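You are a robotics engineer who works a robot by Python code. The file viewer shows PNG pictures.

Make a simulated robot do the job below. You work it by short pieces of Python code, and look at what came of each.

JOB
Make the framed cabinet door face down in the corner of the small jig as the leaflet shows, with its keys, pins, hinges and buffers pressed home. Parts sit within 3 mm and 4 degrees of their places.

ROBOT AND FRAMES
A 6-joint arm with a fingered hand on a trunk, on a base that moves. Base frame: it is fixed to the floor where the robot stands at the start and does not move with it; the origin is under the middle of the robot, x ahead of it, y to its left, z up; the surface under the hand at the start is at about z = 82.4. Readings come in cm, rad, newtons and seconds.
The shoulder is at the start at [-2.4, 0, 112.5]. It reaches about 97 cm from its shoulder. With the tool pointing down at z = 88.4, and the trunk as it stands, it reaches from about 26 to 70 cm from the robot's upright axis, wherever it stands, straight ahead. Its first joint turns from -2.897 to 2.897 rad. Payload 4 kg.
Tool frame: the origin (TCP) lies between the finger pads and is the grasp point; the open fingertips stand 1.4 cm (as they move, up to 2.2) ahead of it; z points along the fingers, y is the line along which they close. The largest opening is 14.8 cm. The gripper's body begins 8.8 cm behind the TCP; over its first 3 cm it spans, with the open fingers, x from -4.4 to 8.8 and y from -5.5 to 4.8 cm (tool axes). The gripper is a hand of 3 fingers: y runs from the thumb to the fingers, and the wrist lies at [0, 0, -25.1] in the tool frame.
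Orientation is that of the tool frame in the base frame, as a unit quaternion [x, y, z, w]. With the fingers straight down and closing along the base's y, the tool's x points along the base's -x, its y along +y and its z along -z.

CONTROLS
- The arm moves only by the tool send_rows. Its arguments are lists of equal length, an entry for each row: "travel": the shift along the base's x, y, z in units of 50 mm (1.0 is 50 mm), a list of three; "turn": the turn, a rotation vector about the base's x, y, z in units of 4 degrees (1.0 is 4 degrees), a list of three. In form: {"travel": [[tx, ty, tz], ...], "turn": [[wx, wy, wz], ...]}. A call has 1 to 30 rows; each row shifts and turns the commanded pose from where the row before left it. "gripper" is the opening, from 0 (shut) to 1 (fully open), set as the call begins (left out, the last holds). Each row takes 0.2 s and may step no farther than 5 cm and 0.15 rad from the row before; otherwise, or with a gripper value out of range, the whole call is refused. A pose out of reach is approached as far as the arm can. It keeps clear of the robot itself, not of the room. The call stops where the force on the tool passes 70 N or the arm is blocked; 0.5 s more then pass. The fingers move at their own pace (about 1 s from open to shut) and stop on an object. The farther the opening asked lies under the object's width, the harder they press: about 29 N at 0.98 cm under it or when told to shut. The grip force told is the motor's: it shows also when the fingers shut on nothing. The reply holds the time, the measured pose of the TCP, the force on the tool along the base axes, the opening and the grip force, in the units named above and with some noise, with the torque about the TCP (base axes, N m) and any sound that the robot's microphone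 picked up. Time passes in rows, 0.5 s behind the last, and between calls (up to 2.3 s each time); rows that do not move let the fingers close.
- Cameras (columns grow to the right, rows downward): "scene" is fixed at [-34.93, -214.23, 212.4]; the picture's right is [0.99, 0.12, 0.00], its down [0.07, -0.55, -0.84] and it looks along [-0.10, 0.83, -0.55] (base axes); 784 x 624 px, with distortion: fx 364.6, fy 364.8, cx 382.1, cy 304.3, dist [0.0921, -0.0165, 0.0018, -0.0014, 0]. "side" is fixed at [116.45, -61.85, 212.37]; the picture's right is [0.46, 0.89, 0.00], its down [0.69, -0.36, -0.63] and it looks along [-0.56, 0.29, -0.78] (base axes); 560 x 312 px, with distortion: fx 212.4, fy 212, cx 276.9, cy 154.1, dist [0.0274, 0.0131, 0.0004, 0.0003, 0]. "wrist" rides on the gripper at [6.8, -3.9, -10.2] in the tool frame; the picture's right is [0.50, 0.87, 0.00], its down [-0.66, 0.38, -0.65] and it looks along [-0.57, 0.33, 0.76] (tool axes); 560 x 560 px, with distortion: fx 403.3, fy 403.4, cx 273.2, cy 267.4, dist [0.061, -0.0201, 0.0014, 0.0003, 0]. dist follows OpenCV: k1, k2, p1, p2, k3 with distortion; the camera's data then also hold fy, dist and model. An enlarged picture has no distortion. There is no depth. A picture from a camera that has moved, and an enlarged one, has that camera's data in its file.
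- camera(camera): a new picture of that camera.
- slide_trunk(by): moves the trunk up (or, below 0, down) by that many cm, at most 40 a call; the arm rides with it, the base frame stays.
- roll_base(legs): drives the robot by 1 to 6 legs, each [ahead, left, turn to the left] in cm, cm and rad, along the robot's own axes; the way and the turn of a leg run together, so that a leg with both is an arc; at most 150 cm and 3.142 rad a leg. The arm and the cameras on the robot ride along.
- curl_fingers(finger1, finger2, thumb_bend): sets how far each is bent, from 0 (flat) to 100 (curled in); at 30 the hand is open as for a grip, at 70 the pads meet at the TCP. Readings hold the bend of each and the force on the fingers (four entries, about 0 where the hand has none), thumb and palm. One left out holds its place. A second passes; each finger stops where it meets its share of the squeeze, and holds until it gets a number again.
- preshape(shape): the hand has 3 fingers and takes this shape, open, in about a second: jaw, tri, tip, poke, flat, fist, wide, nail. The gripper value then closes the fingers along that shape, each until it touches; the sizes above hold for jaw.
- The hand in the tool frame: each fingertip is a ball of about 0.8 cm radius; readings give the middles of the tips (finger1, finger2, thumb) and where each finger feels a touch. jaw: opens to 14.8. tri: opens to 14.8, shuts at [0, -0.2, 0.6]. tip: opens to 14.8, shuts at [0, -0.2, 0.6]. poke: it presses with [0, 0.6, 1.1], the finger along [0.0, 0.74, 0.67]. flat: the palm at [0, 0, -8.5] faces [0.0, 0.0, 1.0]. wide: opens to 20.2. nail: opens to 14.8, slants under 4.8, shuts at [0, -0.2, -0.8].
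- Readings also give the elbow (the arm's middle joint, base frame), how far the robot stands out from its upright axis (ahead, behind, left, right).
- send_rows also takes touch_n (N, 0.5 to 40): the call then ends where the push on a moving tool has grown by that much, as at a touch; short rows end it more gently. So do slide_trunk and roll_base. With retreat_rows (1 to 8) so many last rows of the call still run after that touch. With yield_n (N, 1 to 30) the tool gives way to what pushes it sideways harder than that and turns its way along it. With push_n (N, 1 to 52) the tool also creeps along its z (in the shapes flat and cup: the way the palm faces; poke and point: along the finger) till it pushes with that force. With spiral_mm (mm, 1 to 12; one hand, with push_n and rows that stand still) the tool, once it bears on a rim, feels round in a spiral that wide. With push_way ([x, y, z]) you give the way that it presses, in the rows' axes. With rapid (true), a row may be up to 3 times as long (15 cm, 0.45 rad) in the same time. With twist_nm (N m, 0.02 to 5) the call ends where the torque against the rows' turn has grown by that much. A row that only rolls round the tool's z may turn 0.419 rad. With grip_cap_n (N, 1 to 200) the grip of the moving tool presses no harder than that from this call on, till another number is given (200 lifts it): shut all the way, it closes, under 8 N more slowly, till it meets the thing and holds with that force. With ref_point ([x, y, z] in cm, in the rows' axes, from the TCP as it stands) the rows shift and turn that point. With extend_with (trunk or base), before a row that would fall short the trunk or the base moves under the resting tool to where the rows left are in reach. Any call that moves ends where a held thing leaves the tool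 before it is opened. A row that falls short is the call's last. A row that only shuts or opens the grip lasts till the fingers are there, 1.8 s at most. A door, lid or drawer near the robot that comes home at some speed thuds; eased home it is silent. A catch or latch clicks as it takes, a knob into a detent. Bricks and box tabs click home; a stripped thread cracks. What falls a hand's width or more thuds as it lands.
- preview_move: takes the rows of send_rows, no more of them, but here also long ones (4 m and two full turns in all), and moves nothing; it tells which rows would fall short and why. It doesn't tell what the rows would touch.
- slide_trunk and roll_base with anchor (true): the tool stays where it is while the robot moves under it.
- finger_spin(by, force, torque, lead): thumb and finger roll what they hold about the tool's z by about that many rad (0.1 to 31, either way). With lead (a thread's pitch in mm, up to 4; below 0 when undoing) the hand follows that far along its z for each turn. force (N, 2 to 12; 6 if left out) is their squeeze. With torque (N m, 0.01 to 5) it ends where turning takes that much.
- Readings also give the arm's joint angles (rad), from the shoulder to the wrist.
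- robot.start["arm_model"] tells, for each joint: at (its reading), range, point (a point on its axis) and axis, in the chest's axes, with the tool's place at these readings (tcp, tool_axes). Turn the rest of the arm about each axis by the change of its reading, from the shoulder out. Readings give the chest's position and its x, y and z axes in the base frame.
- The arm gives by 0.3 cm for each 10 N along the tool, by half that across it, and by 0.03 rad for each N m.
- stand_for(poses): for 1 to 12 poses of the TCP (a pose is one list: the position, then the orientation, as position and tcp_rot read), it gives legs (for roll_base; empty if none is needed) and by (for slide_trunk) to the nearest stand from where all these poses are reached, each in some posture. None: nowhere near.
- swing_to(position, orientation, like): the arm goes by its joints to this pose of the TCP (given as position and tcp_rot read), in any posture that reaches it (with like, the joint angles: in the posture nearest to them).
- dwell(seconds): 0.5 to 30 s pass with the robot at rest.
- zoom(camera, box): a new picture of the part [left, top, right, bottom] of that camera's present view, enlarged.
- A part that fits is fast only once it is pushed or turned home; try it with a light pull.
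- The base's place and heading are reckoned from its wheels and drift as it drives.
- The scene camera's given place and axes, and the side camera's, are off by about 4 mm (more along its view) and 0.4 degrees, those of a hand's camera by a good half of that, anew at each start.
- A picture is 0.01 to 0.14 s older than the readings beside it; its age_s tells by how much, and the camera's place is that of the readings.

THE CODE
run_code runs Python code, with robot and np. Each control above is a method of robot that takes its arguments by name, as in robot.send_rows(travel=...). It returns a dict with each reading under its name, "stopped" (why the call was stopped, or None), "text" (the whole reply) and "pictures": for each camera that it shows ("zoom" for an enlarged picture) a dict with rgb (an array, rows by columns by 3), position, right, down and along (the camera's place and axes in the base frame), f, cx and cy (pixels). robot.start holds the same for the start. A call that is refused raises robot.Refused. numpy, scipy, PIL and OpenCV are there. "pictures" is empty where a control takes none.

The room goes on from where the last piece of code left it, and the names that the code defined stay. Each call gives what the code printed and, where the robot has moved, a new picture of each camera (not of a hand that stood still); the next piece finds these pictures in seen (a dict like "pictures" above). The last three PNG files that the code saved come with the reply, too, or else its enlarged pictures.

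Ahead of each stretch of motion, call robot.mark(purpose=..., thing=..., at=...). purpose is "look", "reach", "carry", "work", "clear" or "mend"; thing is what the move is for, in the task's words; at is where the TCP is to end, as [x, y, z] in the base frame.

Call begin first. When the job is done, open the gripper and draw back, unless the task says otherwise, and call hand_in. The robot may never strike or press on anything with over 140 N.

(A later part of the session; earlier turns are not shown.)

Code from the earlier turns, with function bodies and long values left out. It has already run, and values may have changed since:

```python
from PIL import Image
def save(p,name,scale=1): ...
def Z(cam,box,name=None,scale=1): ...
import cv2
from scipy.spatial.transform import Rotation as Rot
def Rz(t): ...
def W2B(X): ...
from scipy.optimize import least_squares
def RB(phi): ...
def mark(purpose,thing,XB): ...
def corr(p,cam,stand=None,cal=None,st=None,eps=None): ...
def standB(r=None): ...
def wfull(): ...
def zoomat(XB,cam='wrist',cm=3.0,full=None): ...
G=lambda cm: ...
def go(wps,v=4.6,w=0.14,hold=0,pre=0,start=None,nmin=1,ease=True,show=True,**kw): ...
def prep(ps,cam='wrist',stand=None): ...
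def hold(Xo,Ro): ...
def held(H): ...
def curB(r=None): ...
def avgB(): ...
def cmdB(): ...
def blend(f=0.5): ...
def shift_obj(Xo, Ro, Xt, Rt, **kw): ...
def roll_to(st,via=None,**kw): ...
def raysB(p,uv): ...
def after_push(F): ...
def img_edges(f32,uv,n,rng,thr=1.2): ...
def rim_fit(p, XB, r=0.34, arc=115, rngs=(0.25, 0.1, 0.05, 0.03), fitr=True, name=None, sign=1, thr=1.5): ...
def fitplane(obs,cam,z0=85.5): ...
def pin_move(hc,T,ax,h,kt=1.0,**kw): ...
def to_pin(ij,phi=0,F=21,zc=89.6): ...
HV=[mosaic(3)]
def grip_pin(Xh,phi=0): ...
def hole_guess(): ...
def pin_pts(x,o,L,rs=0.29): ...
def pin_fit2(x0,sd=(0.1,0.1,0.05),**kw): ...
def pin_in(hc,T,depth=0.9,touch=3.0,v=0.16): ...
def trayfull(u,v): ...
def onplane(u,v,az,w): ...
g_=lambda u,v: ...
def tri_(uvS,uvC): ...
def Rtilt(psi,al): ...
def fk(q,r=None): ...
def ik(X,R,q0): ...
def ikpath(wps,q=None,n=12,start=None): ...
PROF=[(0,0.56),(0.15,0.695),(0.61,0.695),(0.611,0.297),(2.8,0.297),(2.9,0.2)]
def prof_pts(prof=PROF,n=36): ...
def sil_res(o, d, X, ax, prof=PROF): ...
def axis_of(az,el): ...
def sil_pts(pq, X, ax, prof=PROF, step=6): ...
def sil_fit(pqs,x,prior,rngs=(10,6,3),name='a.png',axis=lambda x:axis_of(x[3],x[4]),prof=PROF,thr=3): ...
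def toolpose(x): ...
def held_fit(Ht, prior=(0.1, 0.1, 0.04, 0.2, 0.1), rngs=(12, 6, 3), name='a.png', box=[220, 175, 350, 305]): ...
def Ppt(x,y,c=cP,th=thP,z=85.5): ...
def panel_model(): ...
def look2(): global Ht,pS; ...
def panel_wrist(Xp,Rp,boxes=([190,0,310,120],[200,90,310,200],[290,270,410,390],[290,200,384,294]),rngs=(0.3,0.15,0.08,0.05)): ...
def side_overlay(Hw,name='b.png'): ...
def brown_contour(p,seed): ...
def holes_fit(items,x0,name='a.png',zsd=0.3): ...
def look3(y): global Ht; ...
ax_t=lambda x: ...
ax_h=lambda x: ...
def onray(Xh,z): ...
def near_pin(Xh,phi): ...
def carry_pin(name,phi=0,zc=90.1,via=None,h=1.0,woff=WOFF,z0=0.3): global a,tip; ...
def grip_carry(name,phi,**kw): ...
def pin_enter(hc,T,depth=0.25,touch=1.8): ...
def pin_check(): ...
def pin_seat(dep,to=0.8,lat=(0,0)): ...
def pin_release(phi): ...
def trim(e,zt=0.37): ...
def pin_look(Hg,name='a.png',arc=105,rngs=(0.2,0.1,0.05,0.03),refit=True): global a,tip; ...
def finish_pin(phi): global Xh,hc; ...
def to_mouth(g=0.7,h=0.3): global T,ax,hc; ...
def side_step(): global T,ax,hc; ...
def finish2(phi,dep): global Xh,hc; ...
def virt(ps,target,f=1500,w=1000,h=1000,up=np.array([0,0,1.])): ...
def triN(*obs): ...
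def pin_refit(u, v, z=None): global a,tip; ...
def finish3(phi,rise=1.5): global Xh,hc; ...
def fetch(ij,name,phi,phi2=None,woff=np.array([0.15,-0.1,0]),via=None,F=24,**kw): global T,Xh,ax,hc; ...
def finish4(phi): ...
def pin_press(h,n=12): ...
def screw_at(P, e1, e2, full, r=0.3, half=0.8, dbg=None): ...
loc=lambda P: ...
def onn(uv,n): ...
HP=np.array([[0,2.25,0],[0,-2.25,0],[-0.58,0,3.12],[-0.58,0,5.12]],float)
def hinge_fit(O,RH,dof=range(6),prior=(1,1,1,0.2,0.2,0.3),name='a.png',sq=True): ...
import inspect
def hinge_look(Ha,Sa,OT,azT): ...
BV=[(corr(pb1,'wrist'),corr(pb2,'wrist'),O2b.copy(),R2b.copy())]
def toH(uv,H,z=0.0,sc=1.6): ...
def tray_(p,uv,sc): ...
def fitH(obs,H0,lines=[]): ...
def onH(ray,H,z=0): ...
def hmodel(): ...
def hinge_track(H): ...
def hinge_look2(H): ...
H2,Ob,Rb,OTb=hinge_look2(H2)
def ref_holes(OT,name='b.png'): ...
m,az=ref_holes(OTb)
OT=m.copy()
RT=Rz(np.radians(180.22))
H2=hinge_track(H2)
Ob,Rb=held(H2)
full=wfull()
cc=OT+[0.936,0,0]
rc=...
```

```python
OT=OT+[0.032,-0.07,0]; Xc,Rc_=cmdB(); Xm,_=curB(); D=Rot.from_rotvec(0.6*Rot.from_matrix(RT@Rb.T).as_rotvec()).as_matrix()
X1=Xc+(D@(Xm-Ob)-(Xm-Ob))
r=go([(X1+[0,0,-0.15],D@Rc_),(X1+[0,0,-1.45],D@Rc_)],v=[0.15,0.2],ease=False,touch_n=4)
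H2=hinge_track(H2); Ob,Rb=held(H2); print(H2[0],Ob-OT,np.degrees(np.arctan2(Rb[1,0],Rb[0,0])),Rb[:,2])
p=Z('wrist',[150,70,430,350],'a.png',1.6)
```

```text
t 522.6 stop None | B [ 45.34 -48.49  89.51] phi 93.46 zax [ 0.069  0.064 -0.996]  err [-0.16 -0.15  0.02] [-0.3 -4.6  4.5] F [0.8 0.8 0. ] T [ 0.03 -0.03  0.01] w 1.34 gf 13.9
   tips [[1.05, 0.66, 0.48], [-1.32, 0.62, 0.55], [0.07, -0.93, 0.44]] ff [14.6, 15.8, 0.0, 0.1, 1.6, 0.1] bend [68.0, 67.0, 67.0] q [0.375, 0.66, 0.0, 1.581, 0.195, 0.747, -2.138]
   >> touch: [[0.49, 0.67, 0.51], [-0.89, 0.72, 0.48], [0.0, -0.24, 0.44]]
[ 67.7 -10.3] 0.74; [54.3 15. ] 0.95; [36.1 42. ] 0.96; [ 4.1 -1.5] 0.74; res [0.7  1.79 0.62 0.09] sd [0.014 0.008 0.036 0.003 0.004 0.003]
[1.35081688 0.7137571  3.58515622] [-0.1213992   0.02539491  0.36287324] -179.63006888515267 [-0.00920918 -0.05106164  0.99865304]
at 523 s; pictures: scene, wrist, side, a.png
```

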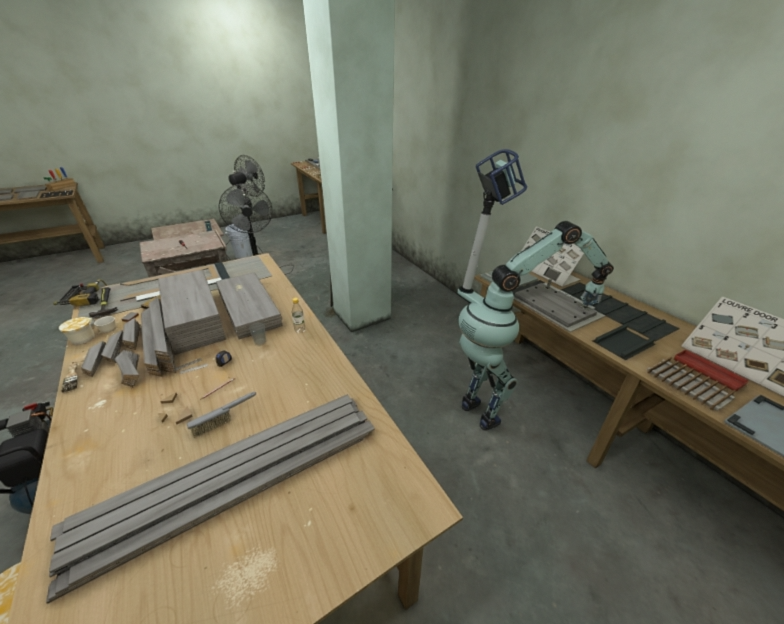

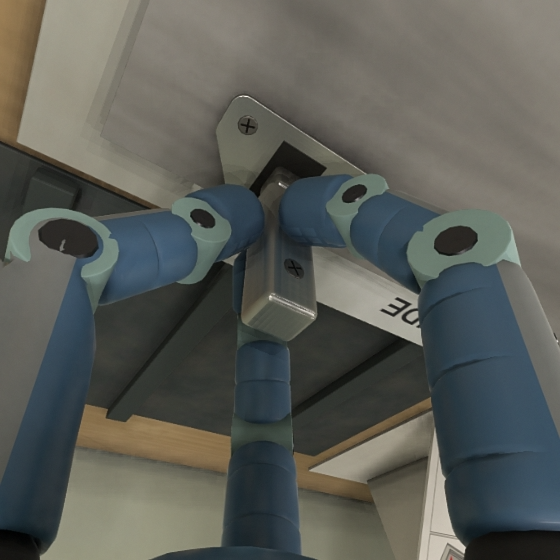

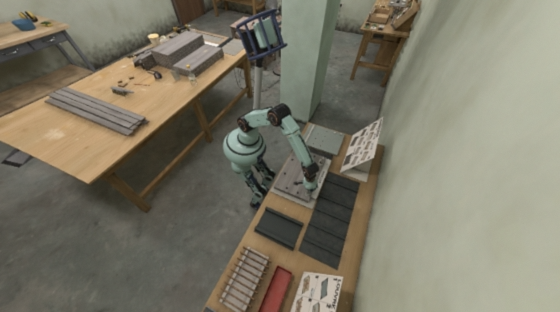

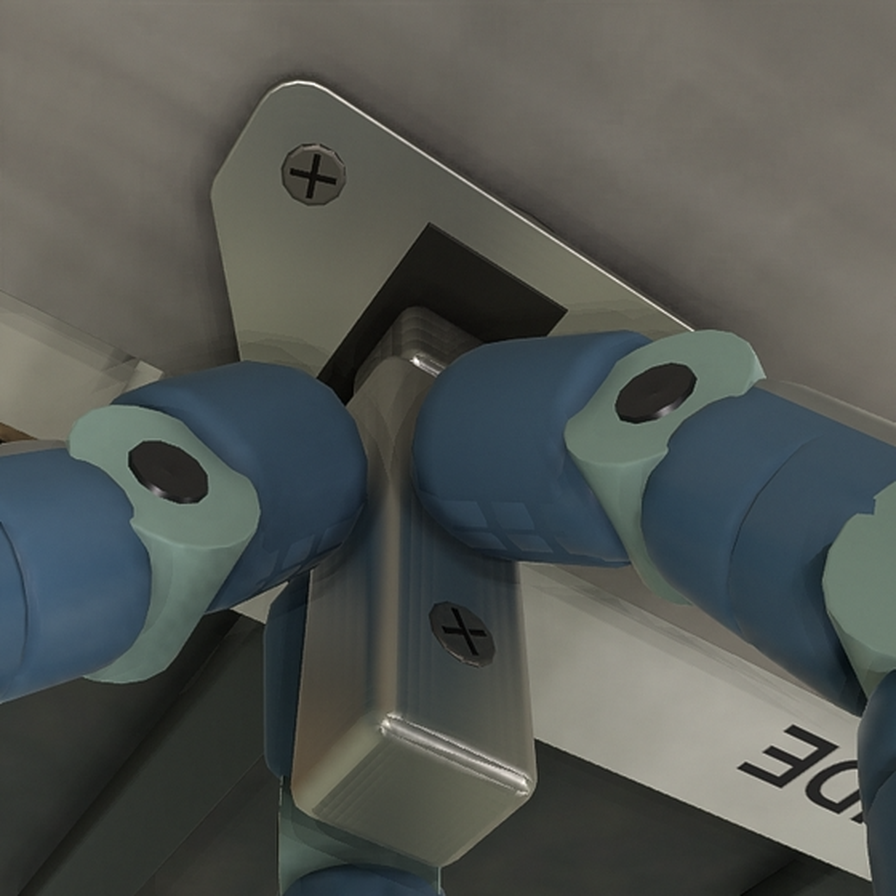

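```python
X,R=cmdB(); mark('work','hinge',X+[0.08,0.15,-0.3])
r=go([(X+[0.07,0.14,-0.05],R)],nmin=2,ease=False,hold=11,push_n=22,push_way=[0,0,-1])
H2=hinge_track(H2); Ob,Rb=held(H2); print(H2[0],Ob-OT,np.degrees(np.arctan2(Rb[1,0],Rb[0,0])),Rb[:,2])
p=Z('wrist',[150,70,430,350],'a.png',1.6)
```

```text
t 525.3 stop None | B [ 45.58 -48.51  88.72] phi 92.96 zax [ 0.071  0.057 -0.996]  F [ 0.3 -2.4 21. ] T [ 0.07 -0.    0.01] w 1.43 gf 13.6
   tips [[1.21, 0.57, 0.41], [-1.25, 0.34, 0.5], [-0.04, -0.66, 0.26]] ff [14.4, 13.8, 0.1, 0.0, 11.3, 0.0] bend [69.0, 68.0, 68.0] q [0.37, 0.675, 0.0, 1.578, 0.19, 0.73, -2.122]
   >> mean force: [0.03, -0.27, 18.71]
   >> touch: [[0.69, 0.5, 0.37], [-0.74, 0.43, 0.39], [0.05, -0.15, 0.25]]
   >> heard: snap
[67.3 35.9] 0.75; [63.8 57.4] 0.95; [16.  57.9] 0.7; [21.3 57.5] 0.32; res [3.52 9.27 3.3  0.61] sd [0.013 0.008 0.033 0.004 0.004 0.004]
[1.02340455 0.88141577 3.99688865] [ 0.47596311  0.19223317 -0.80391372] 179.3499657542349 [0.05369446 0.03628431 0.99789796]
at 525 s; pictures: scene, wrist, side, a.png
```

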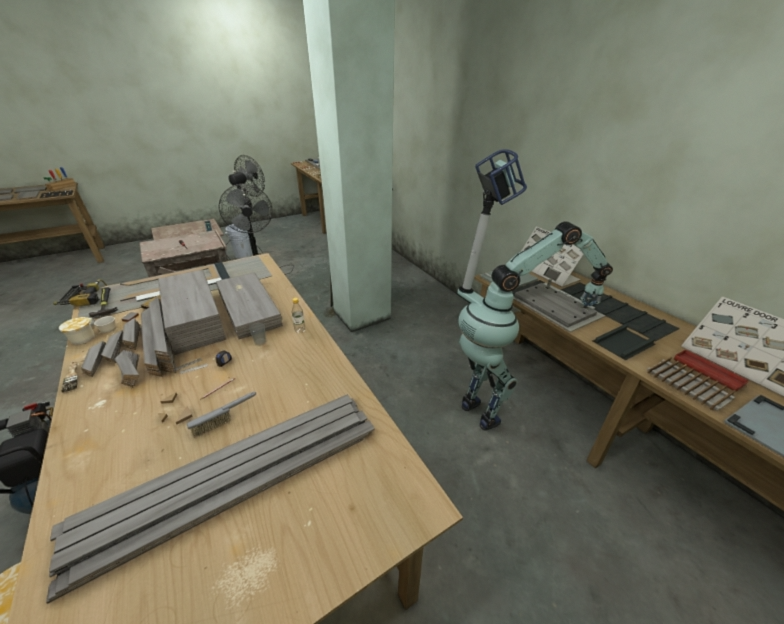

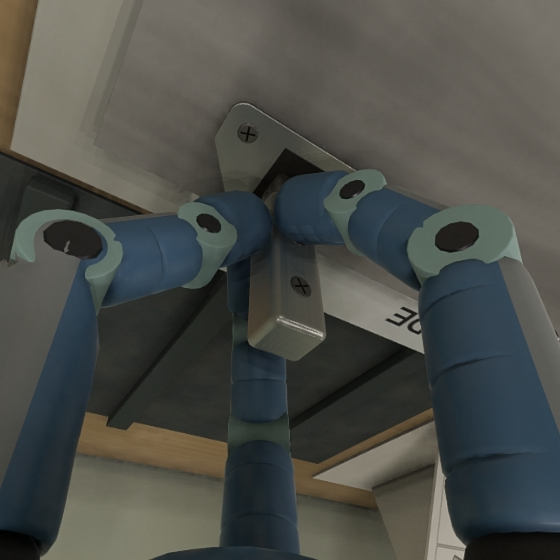

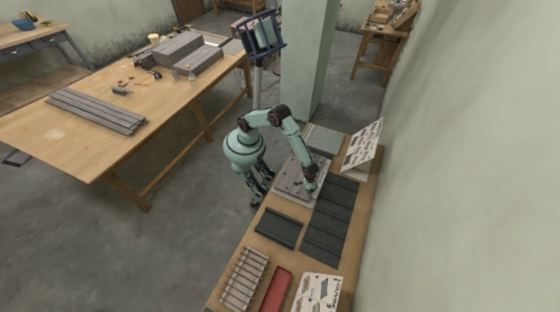

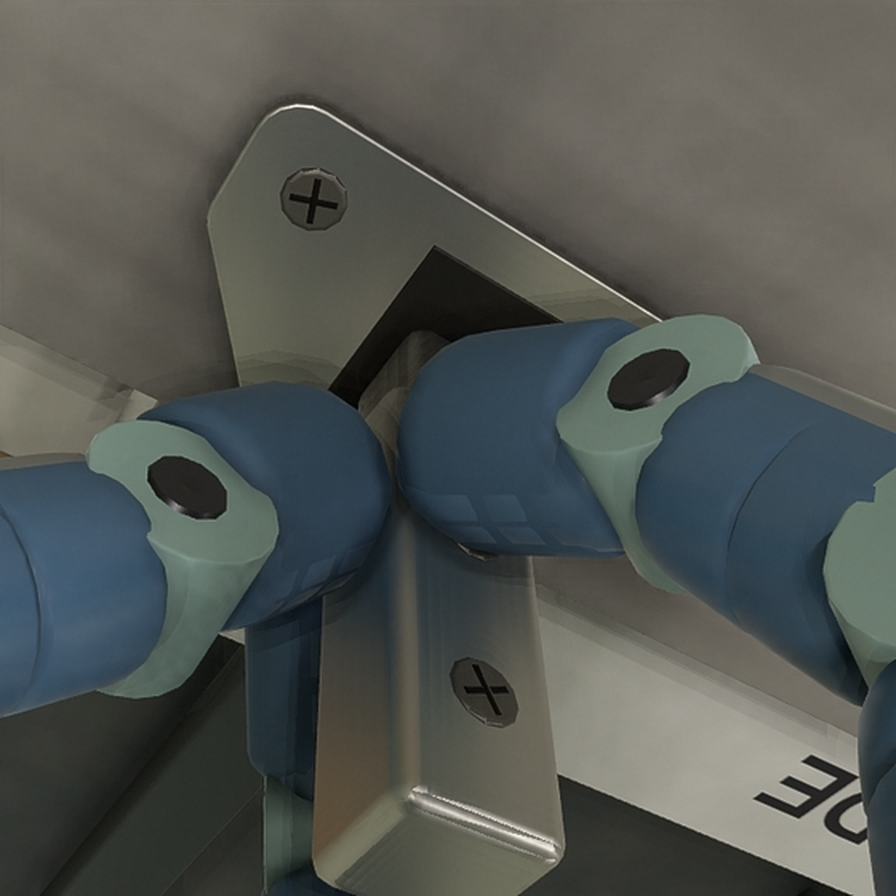

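```python
after_push(21); Xm,Rm=avgB(); mark('clear','hinge',Xm+[0,0,6.5])
r=go([(Xm+[0,0.2,0.15],Rm)],nmin=2,hold=1,gripper=G(4.2),grip_cap_n=14)
try:
    Oc,Rc2=hinge_fit(OT+[0,0,0.22],RT,name='a.png'); Oc,Rc2=hinge_fit(Oc,Rc2,name='a.png')
except Exception as e: print(e)
```

```text
t 526.4 stop None | B [ 45.44 -48.4   88.84] phi 93.01 zax [ 0.064  0.058 -0.996]  err [-0.11 -0.15 -0.04] [1.  7.2 1.3] F [ 0.2 -0.4 -0.6] T [-0.    0.01 -0.02] w 4.43 gf 0.1
   tips [[2.4, 1.44, 0.55], [-2.64, 1.49, 0.62], [-0.04, -2.93, 0.48]] ff [0.0, 0.0, 0.1, 0.0, 0.2, 0.1] bend [59.0, 58.0, 58.0] q [0.367, 0.668, 0.0, 1.583, 0.187, 0.737, -2.117]
0 (array([-0.04, -0.11,  0.  ]), 0.87); 1 None; 2 (array([ 0.  , -0.15, -0.05]), 0.82); 3 (array([ 0.  , -0.15, -0.05]), 0.81); 
hinge [ 44.445 -47.693  85.359] az 179.76 up [0.037 0.027 0.999] res [0.     0.0005 0.    ]
0 (array([-0., -0.,  0.]), 0.87); 1 None; 2 (array([0., 0., 0.]), 0.81); 3 (array([0., 0., 0.]), 0.82); 
hinge [ 44.441 -47.695  85.373] az 179.74 up [0.035 0.026 0.999] res [0. 0. 0.]
at 526 s; pictures: scene, wrist, side, a.png
```

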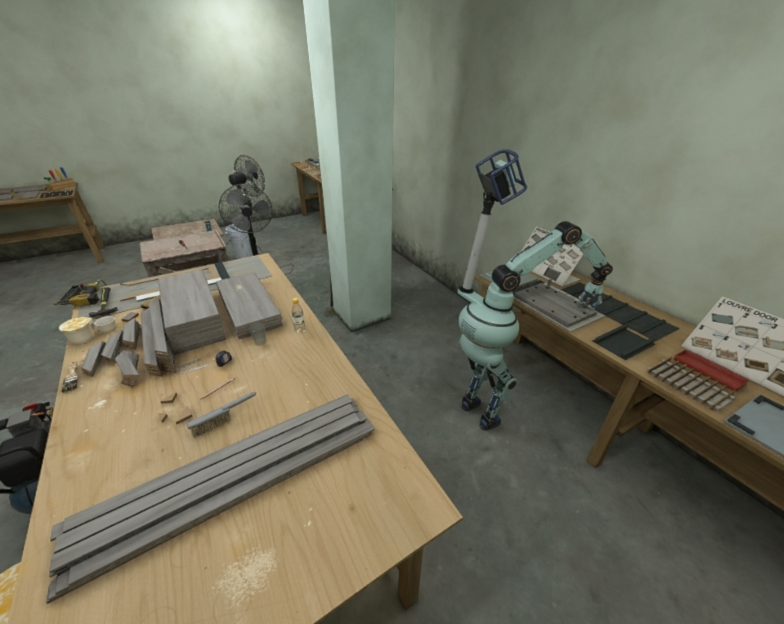

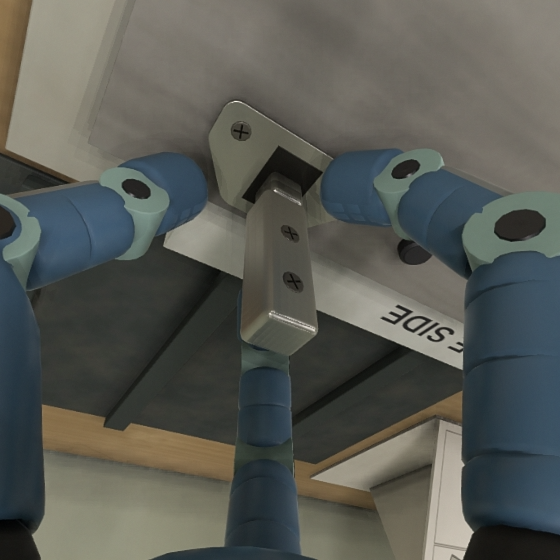

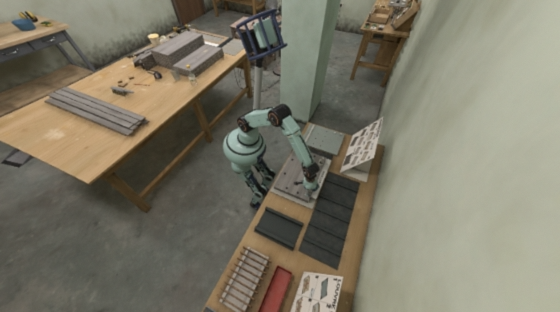

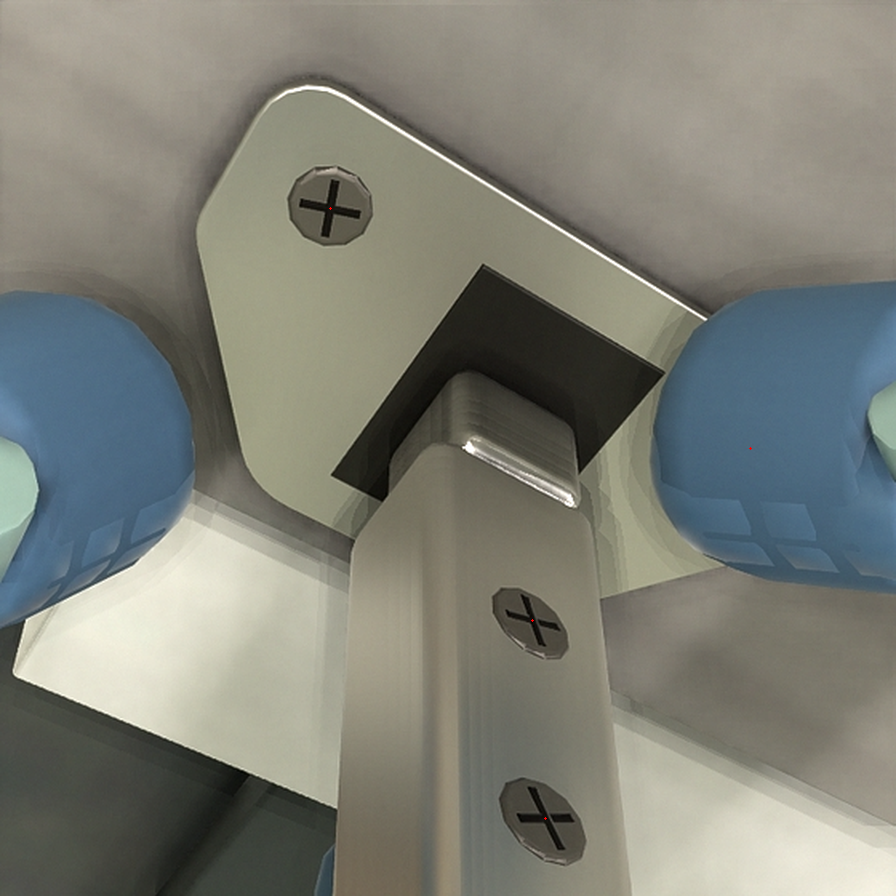

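```python
pz=Z('wrist',[160,80,380,300])
obs=[(HP[0],tray_(pz,(330.5,208.5),1.6),0.005),((0.243,0.942,-0.02),tray_(pz,(483,264),1.6),0.012),((0.243,-0.942,-0.02),tray_(pz,(665,372),1.6),0.012),(HP[2],tray_(pz,(532.5,620.5),1.6),0.006),(HP[3],tray_(pz,(545.5,818.5),1.6),0.006)]
Hx=fitH(obs,hold(OT+[0,0,0.22],RT)); Ox,Rx=held(Hx); print(Ox,np.degrees(np.arctan2(Rx[1,0],Rx[0,0])),Rx[:,2])
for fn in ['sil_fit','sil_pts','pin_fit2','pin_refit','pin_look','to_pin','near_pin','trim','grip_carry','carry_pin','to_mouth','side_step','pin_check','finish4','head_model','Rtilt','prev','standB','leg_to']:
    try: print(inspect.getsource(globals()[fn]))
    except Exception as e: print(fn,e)
```

```text
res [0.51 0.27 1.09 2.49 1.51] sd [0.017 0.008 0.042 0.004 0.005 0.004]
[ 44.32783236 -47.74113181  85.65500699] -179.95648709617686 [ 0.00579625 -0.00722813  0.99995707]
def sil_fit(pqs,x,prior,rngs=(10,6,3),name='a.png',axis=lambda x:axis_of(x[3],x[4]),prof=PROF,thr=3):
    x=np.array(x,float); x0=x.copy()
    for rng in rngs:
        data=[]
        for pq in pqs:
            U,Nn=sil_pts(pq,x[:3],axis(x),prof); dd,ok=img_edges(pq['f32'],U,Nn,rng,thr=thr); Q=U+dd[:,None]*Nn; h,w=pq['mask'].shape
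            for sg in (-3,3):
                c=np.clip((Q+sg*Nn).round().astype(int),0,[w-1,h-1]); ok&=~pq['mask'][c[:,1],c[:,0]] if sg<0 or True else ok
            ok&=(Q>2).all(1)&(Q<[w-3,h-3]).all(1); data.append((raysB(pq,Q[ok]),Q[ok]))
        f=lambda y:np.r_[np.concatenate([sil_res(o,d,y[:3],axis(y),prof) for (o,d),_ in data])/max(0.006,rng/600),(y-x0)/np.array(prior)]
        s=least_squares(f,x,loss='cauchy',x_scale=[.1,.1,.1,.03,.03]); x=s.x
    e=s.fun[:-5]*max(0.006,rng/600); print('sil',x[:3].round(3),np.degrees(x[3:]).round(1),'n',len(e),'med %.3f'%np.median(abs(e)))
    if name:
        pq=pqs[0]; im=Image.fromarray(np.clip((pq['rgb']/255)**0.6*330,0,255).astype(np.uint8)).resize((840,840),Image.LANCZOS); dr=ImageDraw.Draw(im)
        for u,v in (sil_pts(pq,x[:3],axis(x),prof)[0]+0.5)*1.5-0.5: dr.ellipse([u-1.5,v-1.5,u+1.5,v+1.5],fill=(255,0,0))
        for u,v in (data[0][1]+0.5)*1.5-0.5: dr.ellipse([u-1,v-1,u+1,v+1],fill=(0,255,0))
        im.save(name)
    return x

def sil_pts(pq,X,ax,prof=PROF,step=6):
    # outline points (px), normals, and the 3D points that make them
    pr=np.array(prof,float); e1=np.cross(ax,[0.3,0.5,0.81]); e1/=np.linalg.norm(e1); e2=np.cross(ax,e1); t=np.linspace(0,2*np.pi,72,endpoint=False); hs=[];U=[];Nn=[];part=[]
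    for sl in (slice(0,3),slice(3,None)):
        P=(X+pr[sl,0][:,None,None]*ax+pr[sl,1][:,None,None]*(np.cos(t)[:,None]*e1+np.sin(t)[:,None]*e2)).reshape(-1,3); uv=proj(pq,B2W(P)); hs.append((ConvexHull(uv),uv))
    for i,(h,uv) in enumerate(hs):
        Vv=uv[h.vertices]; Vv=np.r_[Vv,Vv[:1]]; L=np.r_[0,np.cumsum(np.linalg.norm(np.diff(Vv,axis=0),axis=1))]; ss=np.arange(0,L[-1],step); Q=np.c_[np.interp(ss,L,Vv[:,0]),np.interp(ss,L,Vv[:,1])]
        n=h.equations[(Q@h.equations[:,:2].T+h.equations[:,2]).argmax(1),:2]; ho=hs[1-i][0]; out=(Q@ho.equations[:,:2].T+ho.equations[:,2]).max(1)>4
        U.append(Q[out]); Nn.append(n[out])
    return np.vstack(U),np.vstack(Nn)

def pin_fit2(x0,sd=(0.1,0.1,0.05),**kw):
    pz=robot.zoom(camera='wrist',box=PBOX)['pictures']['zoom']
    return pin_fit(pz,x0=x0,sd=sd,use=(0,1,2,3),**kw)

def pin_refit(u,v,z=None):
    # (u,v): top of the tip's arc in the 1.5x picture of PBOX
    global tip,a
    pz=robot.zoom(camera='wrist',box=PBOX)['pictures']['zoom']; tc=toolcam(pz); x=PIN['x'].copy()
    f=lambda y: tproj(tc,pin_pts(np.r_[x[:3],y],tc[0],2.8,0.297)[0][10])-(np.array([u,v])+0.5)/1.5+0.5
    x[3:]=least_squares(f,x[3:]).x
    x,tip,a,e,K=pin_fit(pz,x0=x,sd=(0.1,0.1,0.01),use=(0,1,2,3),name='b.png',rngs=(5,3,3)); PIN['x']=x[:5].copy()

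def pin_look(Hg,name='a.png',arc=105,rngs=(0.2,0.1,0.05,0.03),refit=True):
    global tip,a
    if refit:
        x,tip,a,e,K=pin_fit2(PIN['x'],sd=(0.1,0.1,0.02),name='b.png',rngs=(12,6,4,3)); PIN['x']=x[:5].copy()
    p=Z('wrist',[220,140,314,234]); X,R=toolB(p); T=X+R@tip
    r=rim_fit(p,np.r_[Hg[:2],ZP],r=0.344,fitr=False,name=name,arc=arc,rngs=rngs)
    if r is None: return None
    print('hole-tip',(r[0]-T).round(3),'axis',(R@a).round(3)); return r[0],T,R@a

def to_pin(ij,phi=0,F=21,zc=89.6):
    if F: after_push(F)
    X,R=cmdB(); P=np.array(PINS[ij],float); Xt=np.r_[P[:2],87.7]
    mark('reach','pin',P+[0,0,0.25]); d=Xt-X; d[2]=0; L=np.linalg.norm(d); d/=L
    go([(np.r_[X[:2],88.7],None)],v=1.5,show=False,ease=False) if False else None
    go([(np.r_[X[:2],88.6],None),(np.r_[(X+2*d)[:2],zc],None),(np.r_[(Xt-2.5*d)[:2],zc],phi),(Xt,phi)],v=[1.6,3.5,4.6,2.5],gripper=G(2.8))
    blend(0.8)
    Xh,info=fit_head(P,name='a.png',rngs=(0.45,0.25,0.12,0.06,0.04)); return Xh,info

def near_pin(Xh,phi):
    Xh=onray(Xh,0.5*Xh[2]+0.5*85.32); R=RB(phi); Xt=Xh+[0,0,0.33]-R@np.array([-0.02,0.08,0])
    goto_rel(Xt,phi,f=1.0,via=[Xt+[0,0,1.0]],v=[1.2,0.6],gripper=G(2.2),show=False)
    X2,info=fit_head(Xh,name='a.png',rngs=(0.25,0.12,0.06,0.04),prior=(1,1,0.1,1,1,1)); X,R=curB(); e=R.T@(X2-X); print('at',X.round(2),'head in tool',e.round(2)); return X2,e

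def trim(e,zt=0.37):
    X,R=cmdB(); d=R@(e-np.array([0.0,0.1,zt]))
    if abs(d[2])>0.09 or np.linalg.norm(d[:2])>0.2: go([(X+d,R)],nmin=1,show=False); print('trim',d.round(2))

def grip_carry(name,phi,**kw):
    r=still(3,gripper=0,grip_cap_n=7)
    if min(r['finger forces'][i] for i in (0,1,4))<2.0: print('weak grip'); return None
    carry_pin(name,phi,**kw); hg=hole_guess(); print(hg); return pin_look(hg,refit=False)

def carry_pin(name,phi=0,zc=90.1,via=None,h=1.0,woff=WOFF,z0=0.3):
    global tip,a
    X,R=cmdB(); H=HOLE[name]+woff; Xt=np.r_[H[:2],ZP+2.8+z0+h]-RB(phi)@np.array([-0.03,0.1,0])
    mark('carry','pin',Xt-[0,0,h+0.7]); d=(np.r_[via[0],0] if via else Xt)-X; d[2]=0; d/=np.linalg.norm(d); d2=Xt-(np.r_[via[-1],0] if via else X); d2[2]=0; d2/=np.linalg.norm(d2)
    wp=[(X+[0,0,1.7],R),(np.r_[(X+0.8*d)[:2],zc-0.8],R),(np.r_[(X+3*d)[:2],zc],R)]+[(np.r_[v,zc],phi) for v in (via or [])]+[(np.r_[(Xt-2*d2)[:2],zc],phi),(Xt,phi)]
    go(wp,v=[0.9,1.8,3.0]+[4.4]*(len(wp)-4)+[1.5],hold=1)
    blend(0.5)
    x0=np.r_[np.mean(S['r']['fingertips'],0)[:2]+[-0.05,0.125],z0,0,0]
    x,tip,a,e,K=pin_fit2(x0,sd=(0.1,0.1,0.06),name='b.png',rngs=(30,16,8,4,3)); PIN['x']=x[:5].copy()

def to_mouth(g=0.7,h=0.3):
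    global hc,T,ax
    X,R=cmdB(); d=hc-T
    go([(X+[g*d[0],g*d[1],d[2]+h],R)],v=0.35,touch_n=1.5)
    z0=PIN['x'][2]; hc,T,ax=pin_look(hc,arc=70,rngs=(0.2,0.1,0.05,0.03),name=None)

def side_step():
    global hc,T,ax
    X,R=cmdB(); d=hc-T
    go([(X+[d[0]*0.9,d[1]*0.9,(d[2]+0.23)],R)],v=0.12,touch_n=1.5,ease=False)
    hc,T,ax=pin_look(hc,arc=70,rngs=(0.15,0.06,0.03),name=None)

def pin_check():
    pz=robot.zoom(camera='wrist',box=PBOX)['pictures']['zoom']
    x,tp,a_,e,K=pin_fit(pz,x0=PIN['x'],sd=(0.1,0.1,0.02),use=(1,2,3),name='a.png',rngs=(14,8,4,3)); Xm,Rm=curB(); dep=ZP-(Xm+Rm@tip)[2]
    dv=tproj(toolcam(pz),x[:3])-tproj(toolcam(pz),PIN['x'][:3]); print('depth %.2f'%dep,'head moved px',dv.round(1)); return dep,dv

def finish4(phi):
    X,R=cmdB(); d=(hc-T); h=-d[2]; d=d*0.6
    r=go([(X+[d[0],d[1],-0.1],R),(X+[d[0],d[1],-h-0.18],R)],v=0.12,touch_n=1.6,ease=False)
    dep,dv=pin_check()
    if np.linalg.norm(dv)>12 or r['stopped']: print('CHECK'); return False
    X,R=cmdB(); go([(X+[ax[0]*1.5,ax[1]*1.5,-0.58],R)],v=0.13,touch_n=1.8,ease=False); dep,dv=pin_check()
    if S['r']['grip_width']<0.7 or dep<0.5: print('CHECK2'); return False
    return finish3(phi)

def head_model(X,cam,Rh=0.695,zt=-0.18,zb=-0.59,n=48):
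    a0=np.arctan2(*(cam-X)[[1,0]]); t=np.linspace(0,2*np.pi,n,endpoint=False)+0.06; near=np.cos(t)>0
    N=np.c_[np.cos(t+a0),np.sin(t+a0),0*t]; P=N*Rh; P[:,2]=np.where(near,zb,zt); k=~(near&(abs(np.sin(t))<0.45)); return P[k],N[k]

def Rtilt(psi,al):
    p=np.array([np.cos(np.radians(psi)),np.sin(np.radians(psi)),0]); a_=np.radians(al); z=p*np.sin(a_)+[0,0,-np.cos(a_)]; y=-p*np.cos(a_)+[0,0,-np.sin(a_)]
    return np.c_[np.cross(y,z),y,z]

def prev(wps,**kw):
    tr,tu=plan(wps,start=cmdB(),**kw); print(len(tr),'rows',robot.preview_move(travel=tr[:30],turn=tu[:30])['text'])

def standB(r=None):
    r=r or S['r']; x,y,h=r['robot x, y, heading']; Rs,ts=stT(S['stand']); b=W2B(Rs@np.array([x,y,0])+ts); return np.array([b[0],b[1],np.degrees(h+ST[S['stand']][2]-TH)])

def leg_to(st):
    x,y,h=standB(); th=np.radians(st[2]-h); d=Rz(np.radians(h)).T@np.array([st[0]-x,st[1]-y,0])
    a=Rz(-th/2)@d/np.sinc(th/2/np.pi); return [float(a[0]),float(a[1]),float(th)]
at 526 s; pictures: 3037_zoom.png
```

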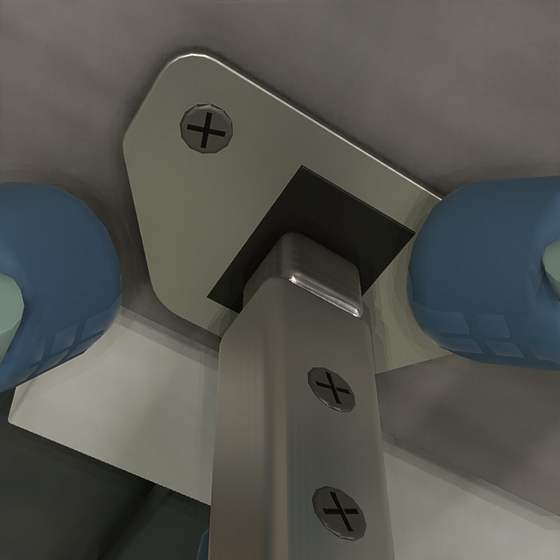

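```python
print(PROF); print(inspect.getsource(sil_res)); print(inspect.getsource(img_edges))
def white_contour(p,seed,thr=None):
    g=cv2.GaussianBlur(p['rgb'].astype(np.float32),(0,0),0.8); f=g[...,0]-g[...,1]*0.9   # warm white against green-grey
    return f
ims=[]
for q in (BV[0][0],BV[3][0],BV[2][1]):
    f=white_contour(q,None); ims.append(np.clip(f*12,0,255).astype(np.uint8))
Image.fromarray(np.hstack(ims)).save('a.png')
print(type(HV), len(HV) if hasattr(HV,'__len__') else '')
```

```text
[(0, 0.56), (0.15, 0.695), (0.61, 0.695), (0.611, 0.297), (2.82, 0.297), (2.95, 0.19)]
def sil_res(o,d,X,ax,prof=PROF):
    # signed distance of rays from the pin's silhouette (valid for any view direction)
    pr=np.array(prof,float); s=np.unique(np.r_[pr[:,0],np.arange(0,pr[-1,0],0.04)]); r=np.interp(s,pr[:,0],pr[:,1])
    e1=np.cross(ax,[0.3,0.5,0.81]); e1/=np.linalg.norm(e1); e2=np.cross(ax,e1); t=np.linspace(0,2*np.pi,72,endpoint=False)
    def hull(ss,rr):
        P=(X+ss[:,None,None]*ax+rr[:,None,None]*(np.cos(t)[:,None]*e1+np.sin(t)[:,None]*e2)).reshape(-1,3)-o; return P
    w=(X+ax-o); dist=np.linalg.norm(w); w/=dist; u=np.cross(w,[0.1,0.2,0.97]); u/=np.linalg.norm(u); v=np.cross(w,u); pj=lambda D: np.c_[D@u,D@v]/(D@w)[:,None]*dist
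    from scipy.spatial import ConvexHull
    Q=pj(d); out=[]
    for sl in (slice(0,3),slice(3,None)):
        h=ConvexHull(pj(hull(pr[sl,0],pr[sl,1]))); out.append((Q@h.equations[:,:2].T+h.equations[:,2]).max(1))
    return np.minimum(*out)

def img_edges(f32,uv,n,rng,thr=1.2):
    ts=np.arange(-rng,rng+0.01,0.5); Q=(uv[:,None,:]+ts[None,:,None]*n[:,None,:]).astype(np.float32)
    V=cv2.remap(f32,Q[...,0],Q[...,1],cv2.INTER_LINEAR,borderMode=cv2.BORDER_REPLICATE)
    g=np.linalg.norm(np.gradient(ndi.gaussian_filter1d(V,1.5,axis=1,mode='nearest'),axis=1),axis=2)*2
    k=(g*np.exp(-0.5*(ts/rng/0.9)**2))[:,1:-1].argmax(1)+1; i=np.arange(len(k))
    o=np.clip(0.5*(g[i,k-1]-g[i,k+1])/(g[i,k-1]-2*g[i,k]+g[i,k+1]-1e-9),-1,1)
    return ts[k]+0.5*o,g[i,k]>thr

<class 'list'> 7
at 526 s; pictures: a.png
```

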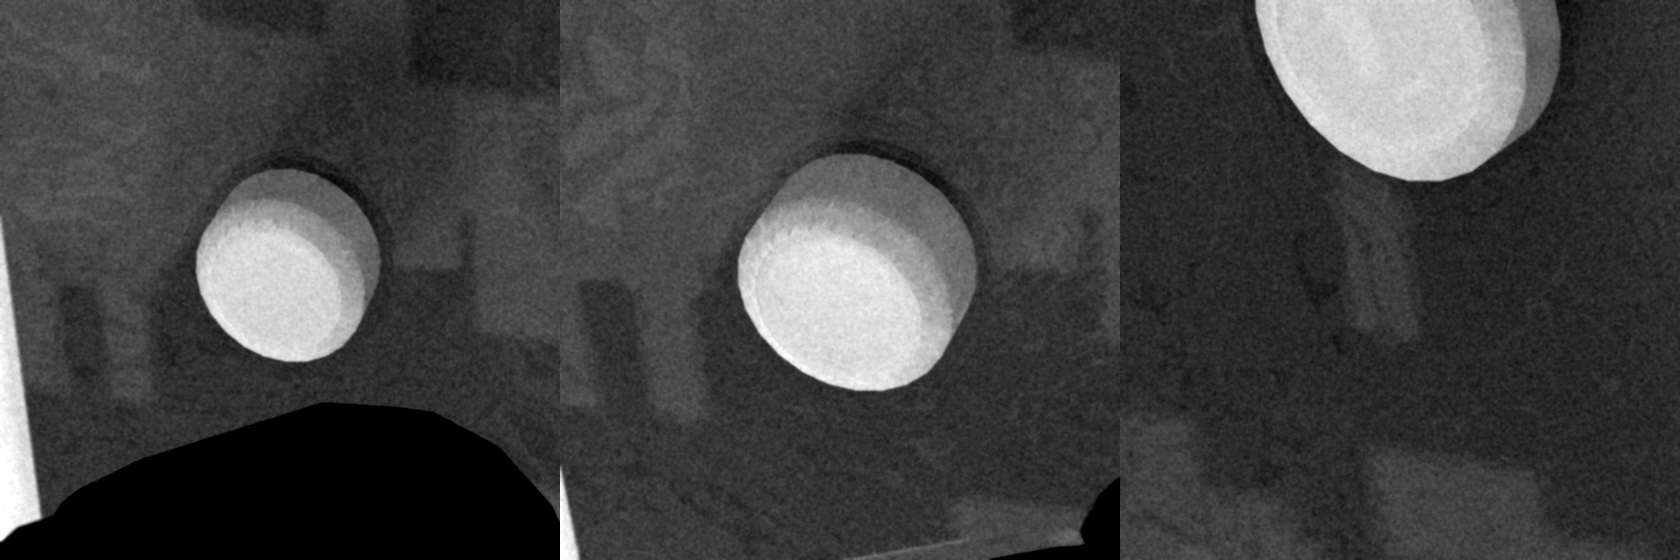

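```python
def warm_pts(q,thr=6.5):
    f=cv2.GaussianBlur(white_contour(q,None),(0,0),0.8); m=(f>thr).astype(np.uint8); n,lab,st,cen=cv2.connectedComponentsWithStats(m)
    k=[i for i in range(1,n) if st[i,4]>8000 and st[i,0]>5][0]; c=max(cv2.findContours((lab==k).astype(np.uint8),cv2.RETR_EXTERNAL,cv2.CHAIN_APPROX_NONE)[0],key=len)[:,0].astype(float)
    c=c[(c>3).all(1)&(c<556).all(1)][::4]; N=c-cen[k]; N/=np.linalg.norm(N,axis=1,keepdims=True)
    dd,ok=img_edges(cv2.GaussianBlur(q['rgb'].astype(np.float32),(0,0),0.8),c,N,3); return (c+dd[:,None]*N)[ok]
def bprof(r,h,a=0.2,b=0.1,rb=None): return [(0,r-b),(a,r),(h,rb or r),(h+0.001,0.05),(h+0.002,0.05),(h+0.003,0.04)]
D=[raysB(q,warm_pts(q)) for q in (BV[0][0],BV[3][0],BV[2][1])]
dn=np.array([0,0,-1.])
def f(y):
    X=y[:3]; pr=bprof(y[3],y[4],y[5],y[6]); off=y[7:10]
    return np.r_[sil_res(*D[0],X,dn,pr)/0.005,sil_res(*D[1],X+off,dn,pr)/0.005,(off-[0.05,0.05,0])/0.05*3,(y[5]-0.18)/0.1,(y[6]-0.12)/0.1]
s=least_squares(f,[45.3,15.8,84.6,0.6,0.6,0.18,0.12,0.05,0.05,0],loss='soft_l1'); print(s.x.round(3),np.median(abs(s.fun)))
yb=s.x; pr=bprof(*yb[3:7])
s2=least_squares(lambda y:sil_res(*D[2],np.r_[y,yb[2]],dn,pr)/0.005,[50.2,15.9],loss='soft_l1'); print(s2.x,np.median(abs(s2.fun)))
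```

```text
[ 4.5096e+01  1.5773e+01  8.4732e+01  6.5600e-01  8.6000e-01  2.0100e-01
  1.3700e-01  2.2000e-02 -1.0000e-03 -1.0000e-03] 0.291504455770597
[50.21375475 15.86663203] 0.25671834365534885
at 526 s; pictures: none, as the robot has not moved
```

```python
BR,BH=0.656,0.86; BPROF=bprof(BR,BH,0.2,0.137)
BUF=[np.array([45.10,15.77,84.65]),np.array([50.21,15.87,84.65])]
blend(0.6); X,R=cmdB(); mark('clear','hinge',np.array([42.5,-46.0,97.0]))
r=go([(X+[0,0,6.2],R),(np.array([42.5,-46.0,97.0]),RB(80))],v=[3,3],gripper=G(4.2))
print(standB()); 
full=wfull()
try: Oc,Rc2=hinge_fit(Ox,RT,name='a.png')
except Exception as e: print(e)
```

```text
t 528.1 stop None | B [ 42.35 -45.95  96.94] phi 80.22 zax [-0.002  0.006 -1.   ]  err [-0.15  0.05 -0.06] [6.2 1.9 3.9] F [ 0.2  0.4 -1. ] T [ 0.03 -0.01  0.02] w 4.2 gf 0.1
   tips [[2.64, 1.45, 0.6], [-2.48, 1.45, 0.62], [0.02, -2.95, 0.7]] ff [0.0, 0.1, 0.0, 0.0, 0.1, 0.0] bend [58.0, 58.0, 58.0] q [0.318, 0.482, 0.0, 1.653, 0.061, 0.883, -1.751]
[ -6.22119022 -30.10723909   0.27830814]
0 (array([-0.13,  0.06,  0.  ]), 0.88); 1 (array([-0.1 ,  0.08,  0.  ]), 0.89); 2 (array([-0.  ,  0.07, -0.16]), 0.85); 3 (array([-0.  ,  0.06, -0.12]), 0.82); 
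hinge [ 44.179 -47.674  85.741] az 179.82 up [ 0.006 -0.001  1.   ] res [0.0005 0.0005 0.002  0.0015]
at 528 s; pictures: scene, wrist, side, a.png
```

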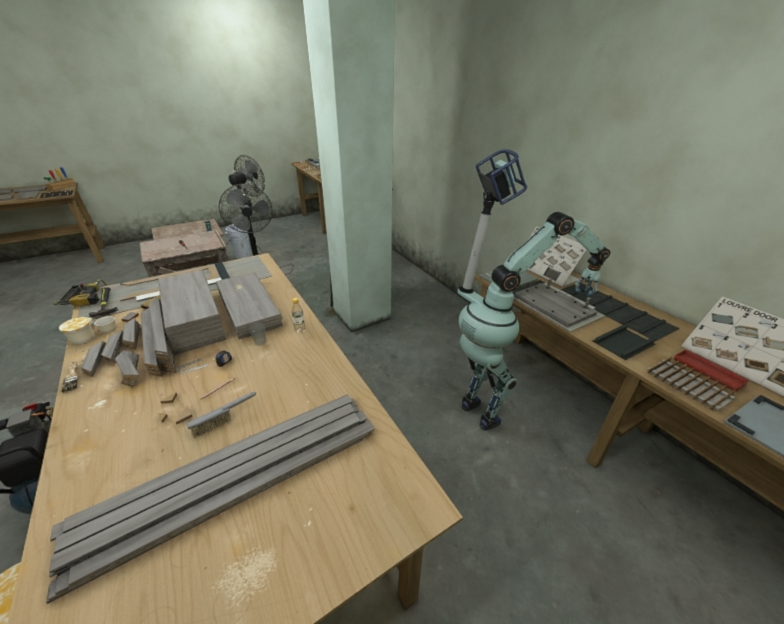

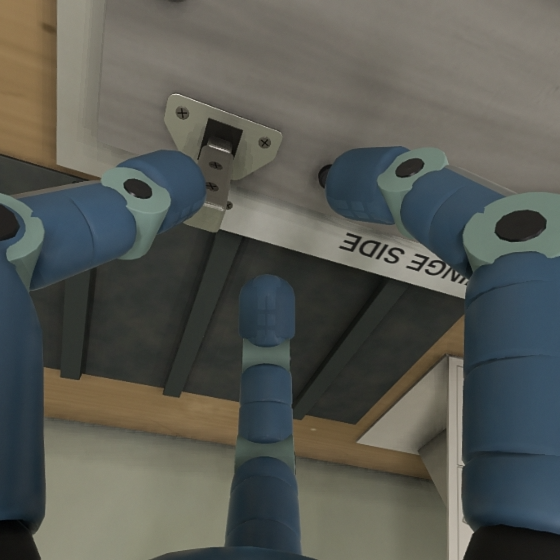

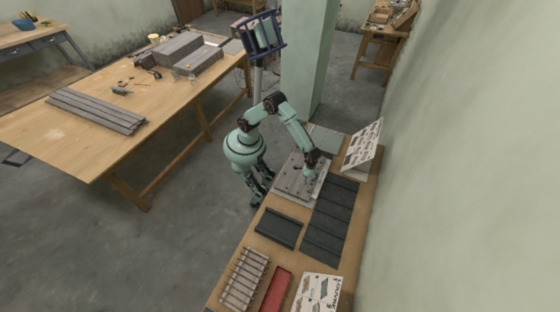

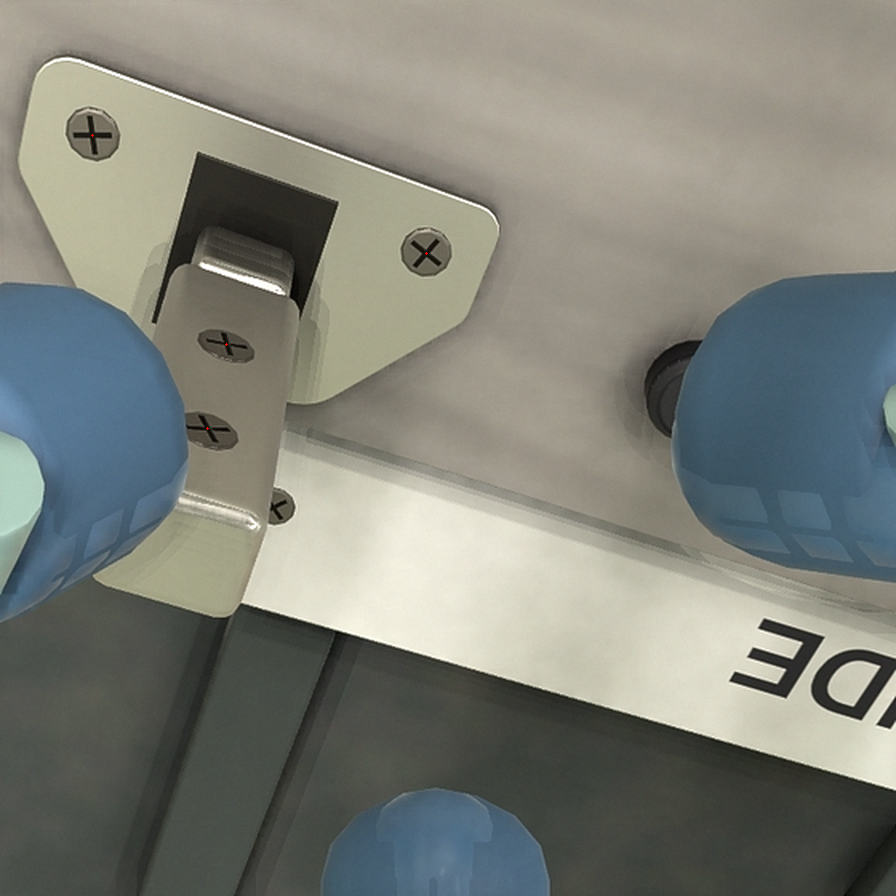

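```python
mark('reach','buffer',BUF[0]+[0,0,0.45])
r=roll_to((-6.2,-18.0,0.28))
PHB=30
def buf_fit(X0,name='a.png',zsd=0.2,rngs=(30,14,6,3),cm=3.0):
    p=zoomat(X0-[0,0,0.4],cm=cm); pq=prep([p])[0]
    return sil_fit([pq],np.r_[X0,0,0],[1,1,zsd,0.002,0.002],rngs=rngs,name=name,prof=BPROF)
if r['stopped'] is None:
    X,R=cmdB(); Xh=BUF[0]+[0,0,3.6]
    r=go([(np.array([43.5,-12,96.5]),RB(58)),(Xh+[0,-2.5,2.5],RB(PHB+3)),(Xh,RB(PHB))],v=[4.6,4.6,2.2],gripper=G(2.8))
    blend(0.8); p=zoomat(BUF[0]-[0,0,0.4],cm=4); save(p,'a.png',1.5)
```

```text
t 530.1 stop None | B [ 42.62 -34.27  96.99] phi 80.18 zax [ 0.     0.005 -1.   ]  F [-0.3  0.5  0. ] T [0.02 0.02 0.  ] w 4.2 gf 0.1
   tips [[2.64, 1.45, 0.6], [-2.48, 1.45, 0.62], [0.02, -2.95, 0.7]] ff [0.1, 0.0, 0.0, 0.0, 0.0, 0.0] bend [58.0, 58.0, 58.0] q [0.318, 0.482, 0.0, 1.655, 0.061, 0.881, -1.751]
stand [ -6.05 -18.47   0.16]
t 533.2 stop None | B [44.91 15.84 88.24] phi 30.30 zax [ 0.001  0.003 -1.   ]  err [-0.19  0.07 -0.01] [ 3.3 -1.1  5.3] F [-0.6 -0.3 -0.6] T [-0.03 -0.01 -0.02] w 2.82 gf 0.0
   tips [[1.92, 1.18, 0.56], [-1.91, 1.14, 0.58], [0.02, -2.18, 0.59]] ff [0.1, 0.0, 0.0, 0.0, 0.0, 0.1] bend [63.0, 63.0, 62.0] q [-0.569, 0.864, 0.0, 1.216, -0.086, 0.949, 0.091]
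at 533 s; pictures: scene, wrist, side, a.png
```

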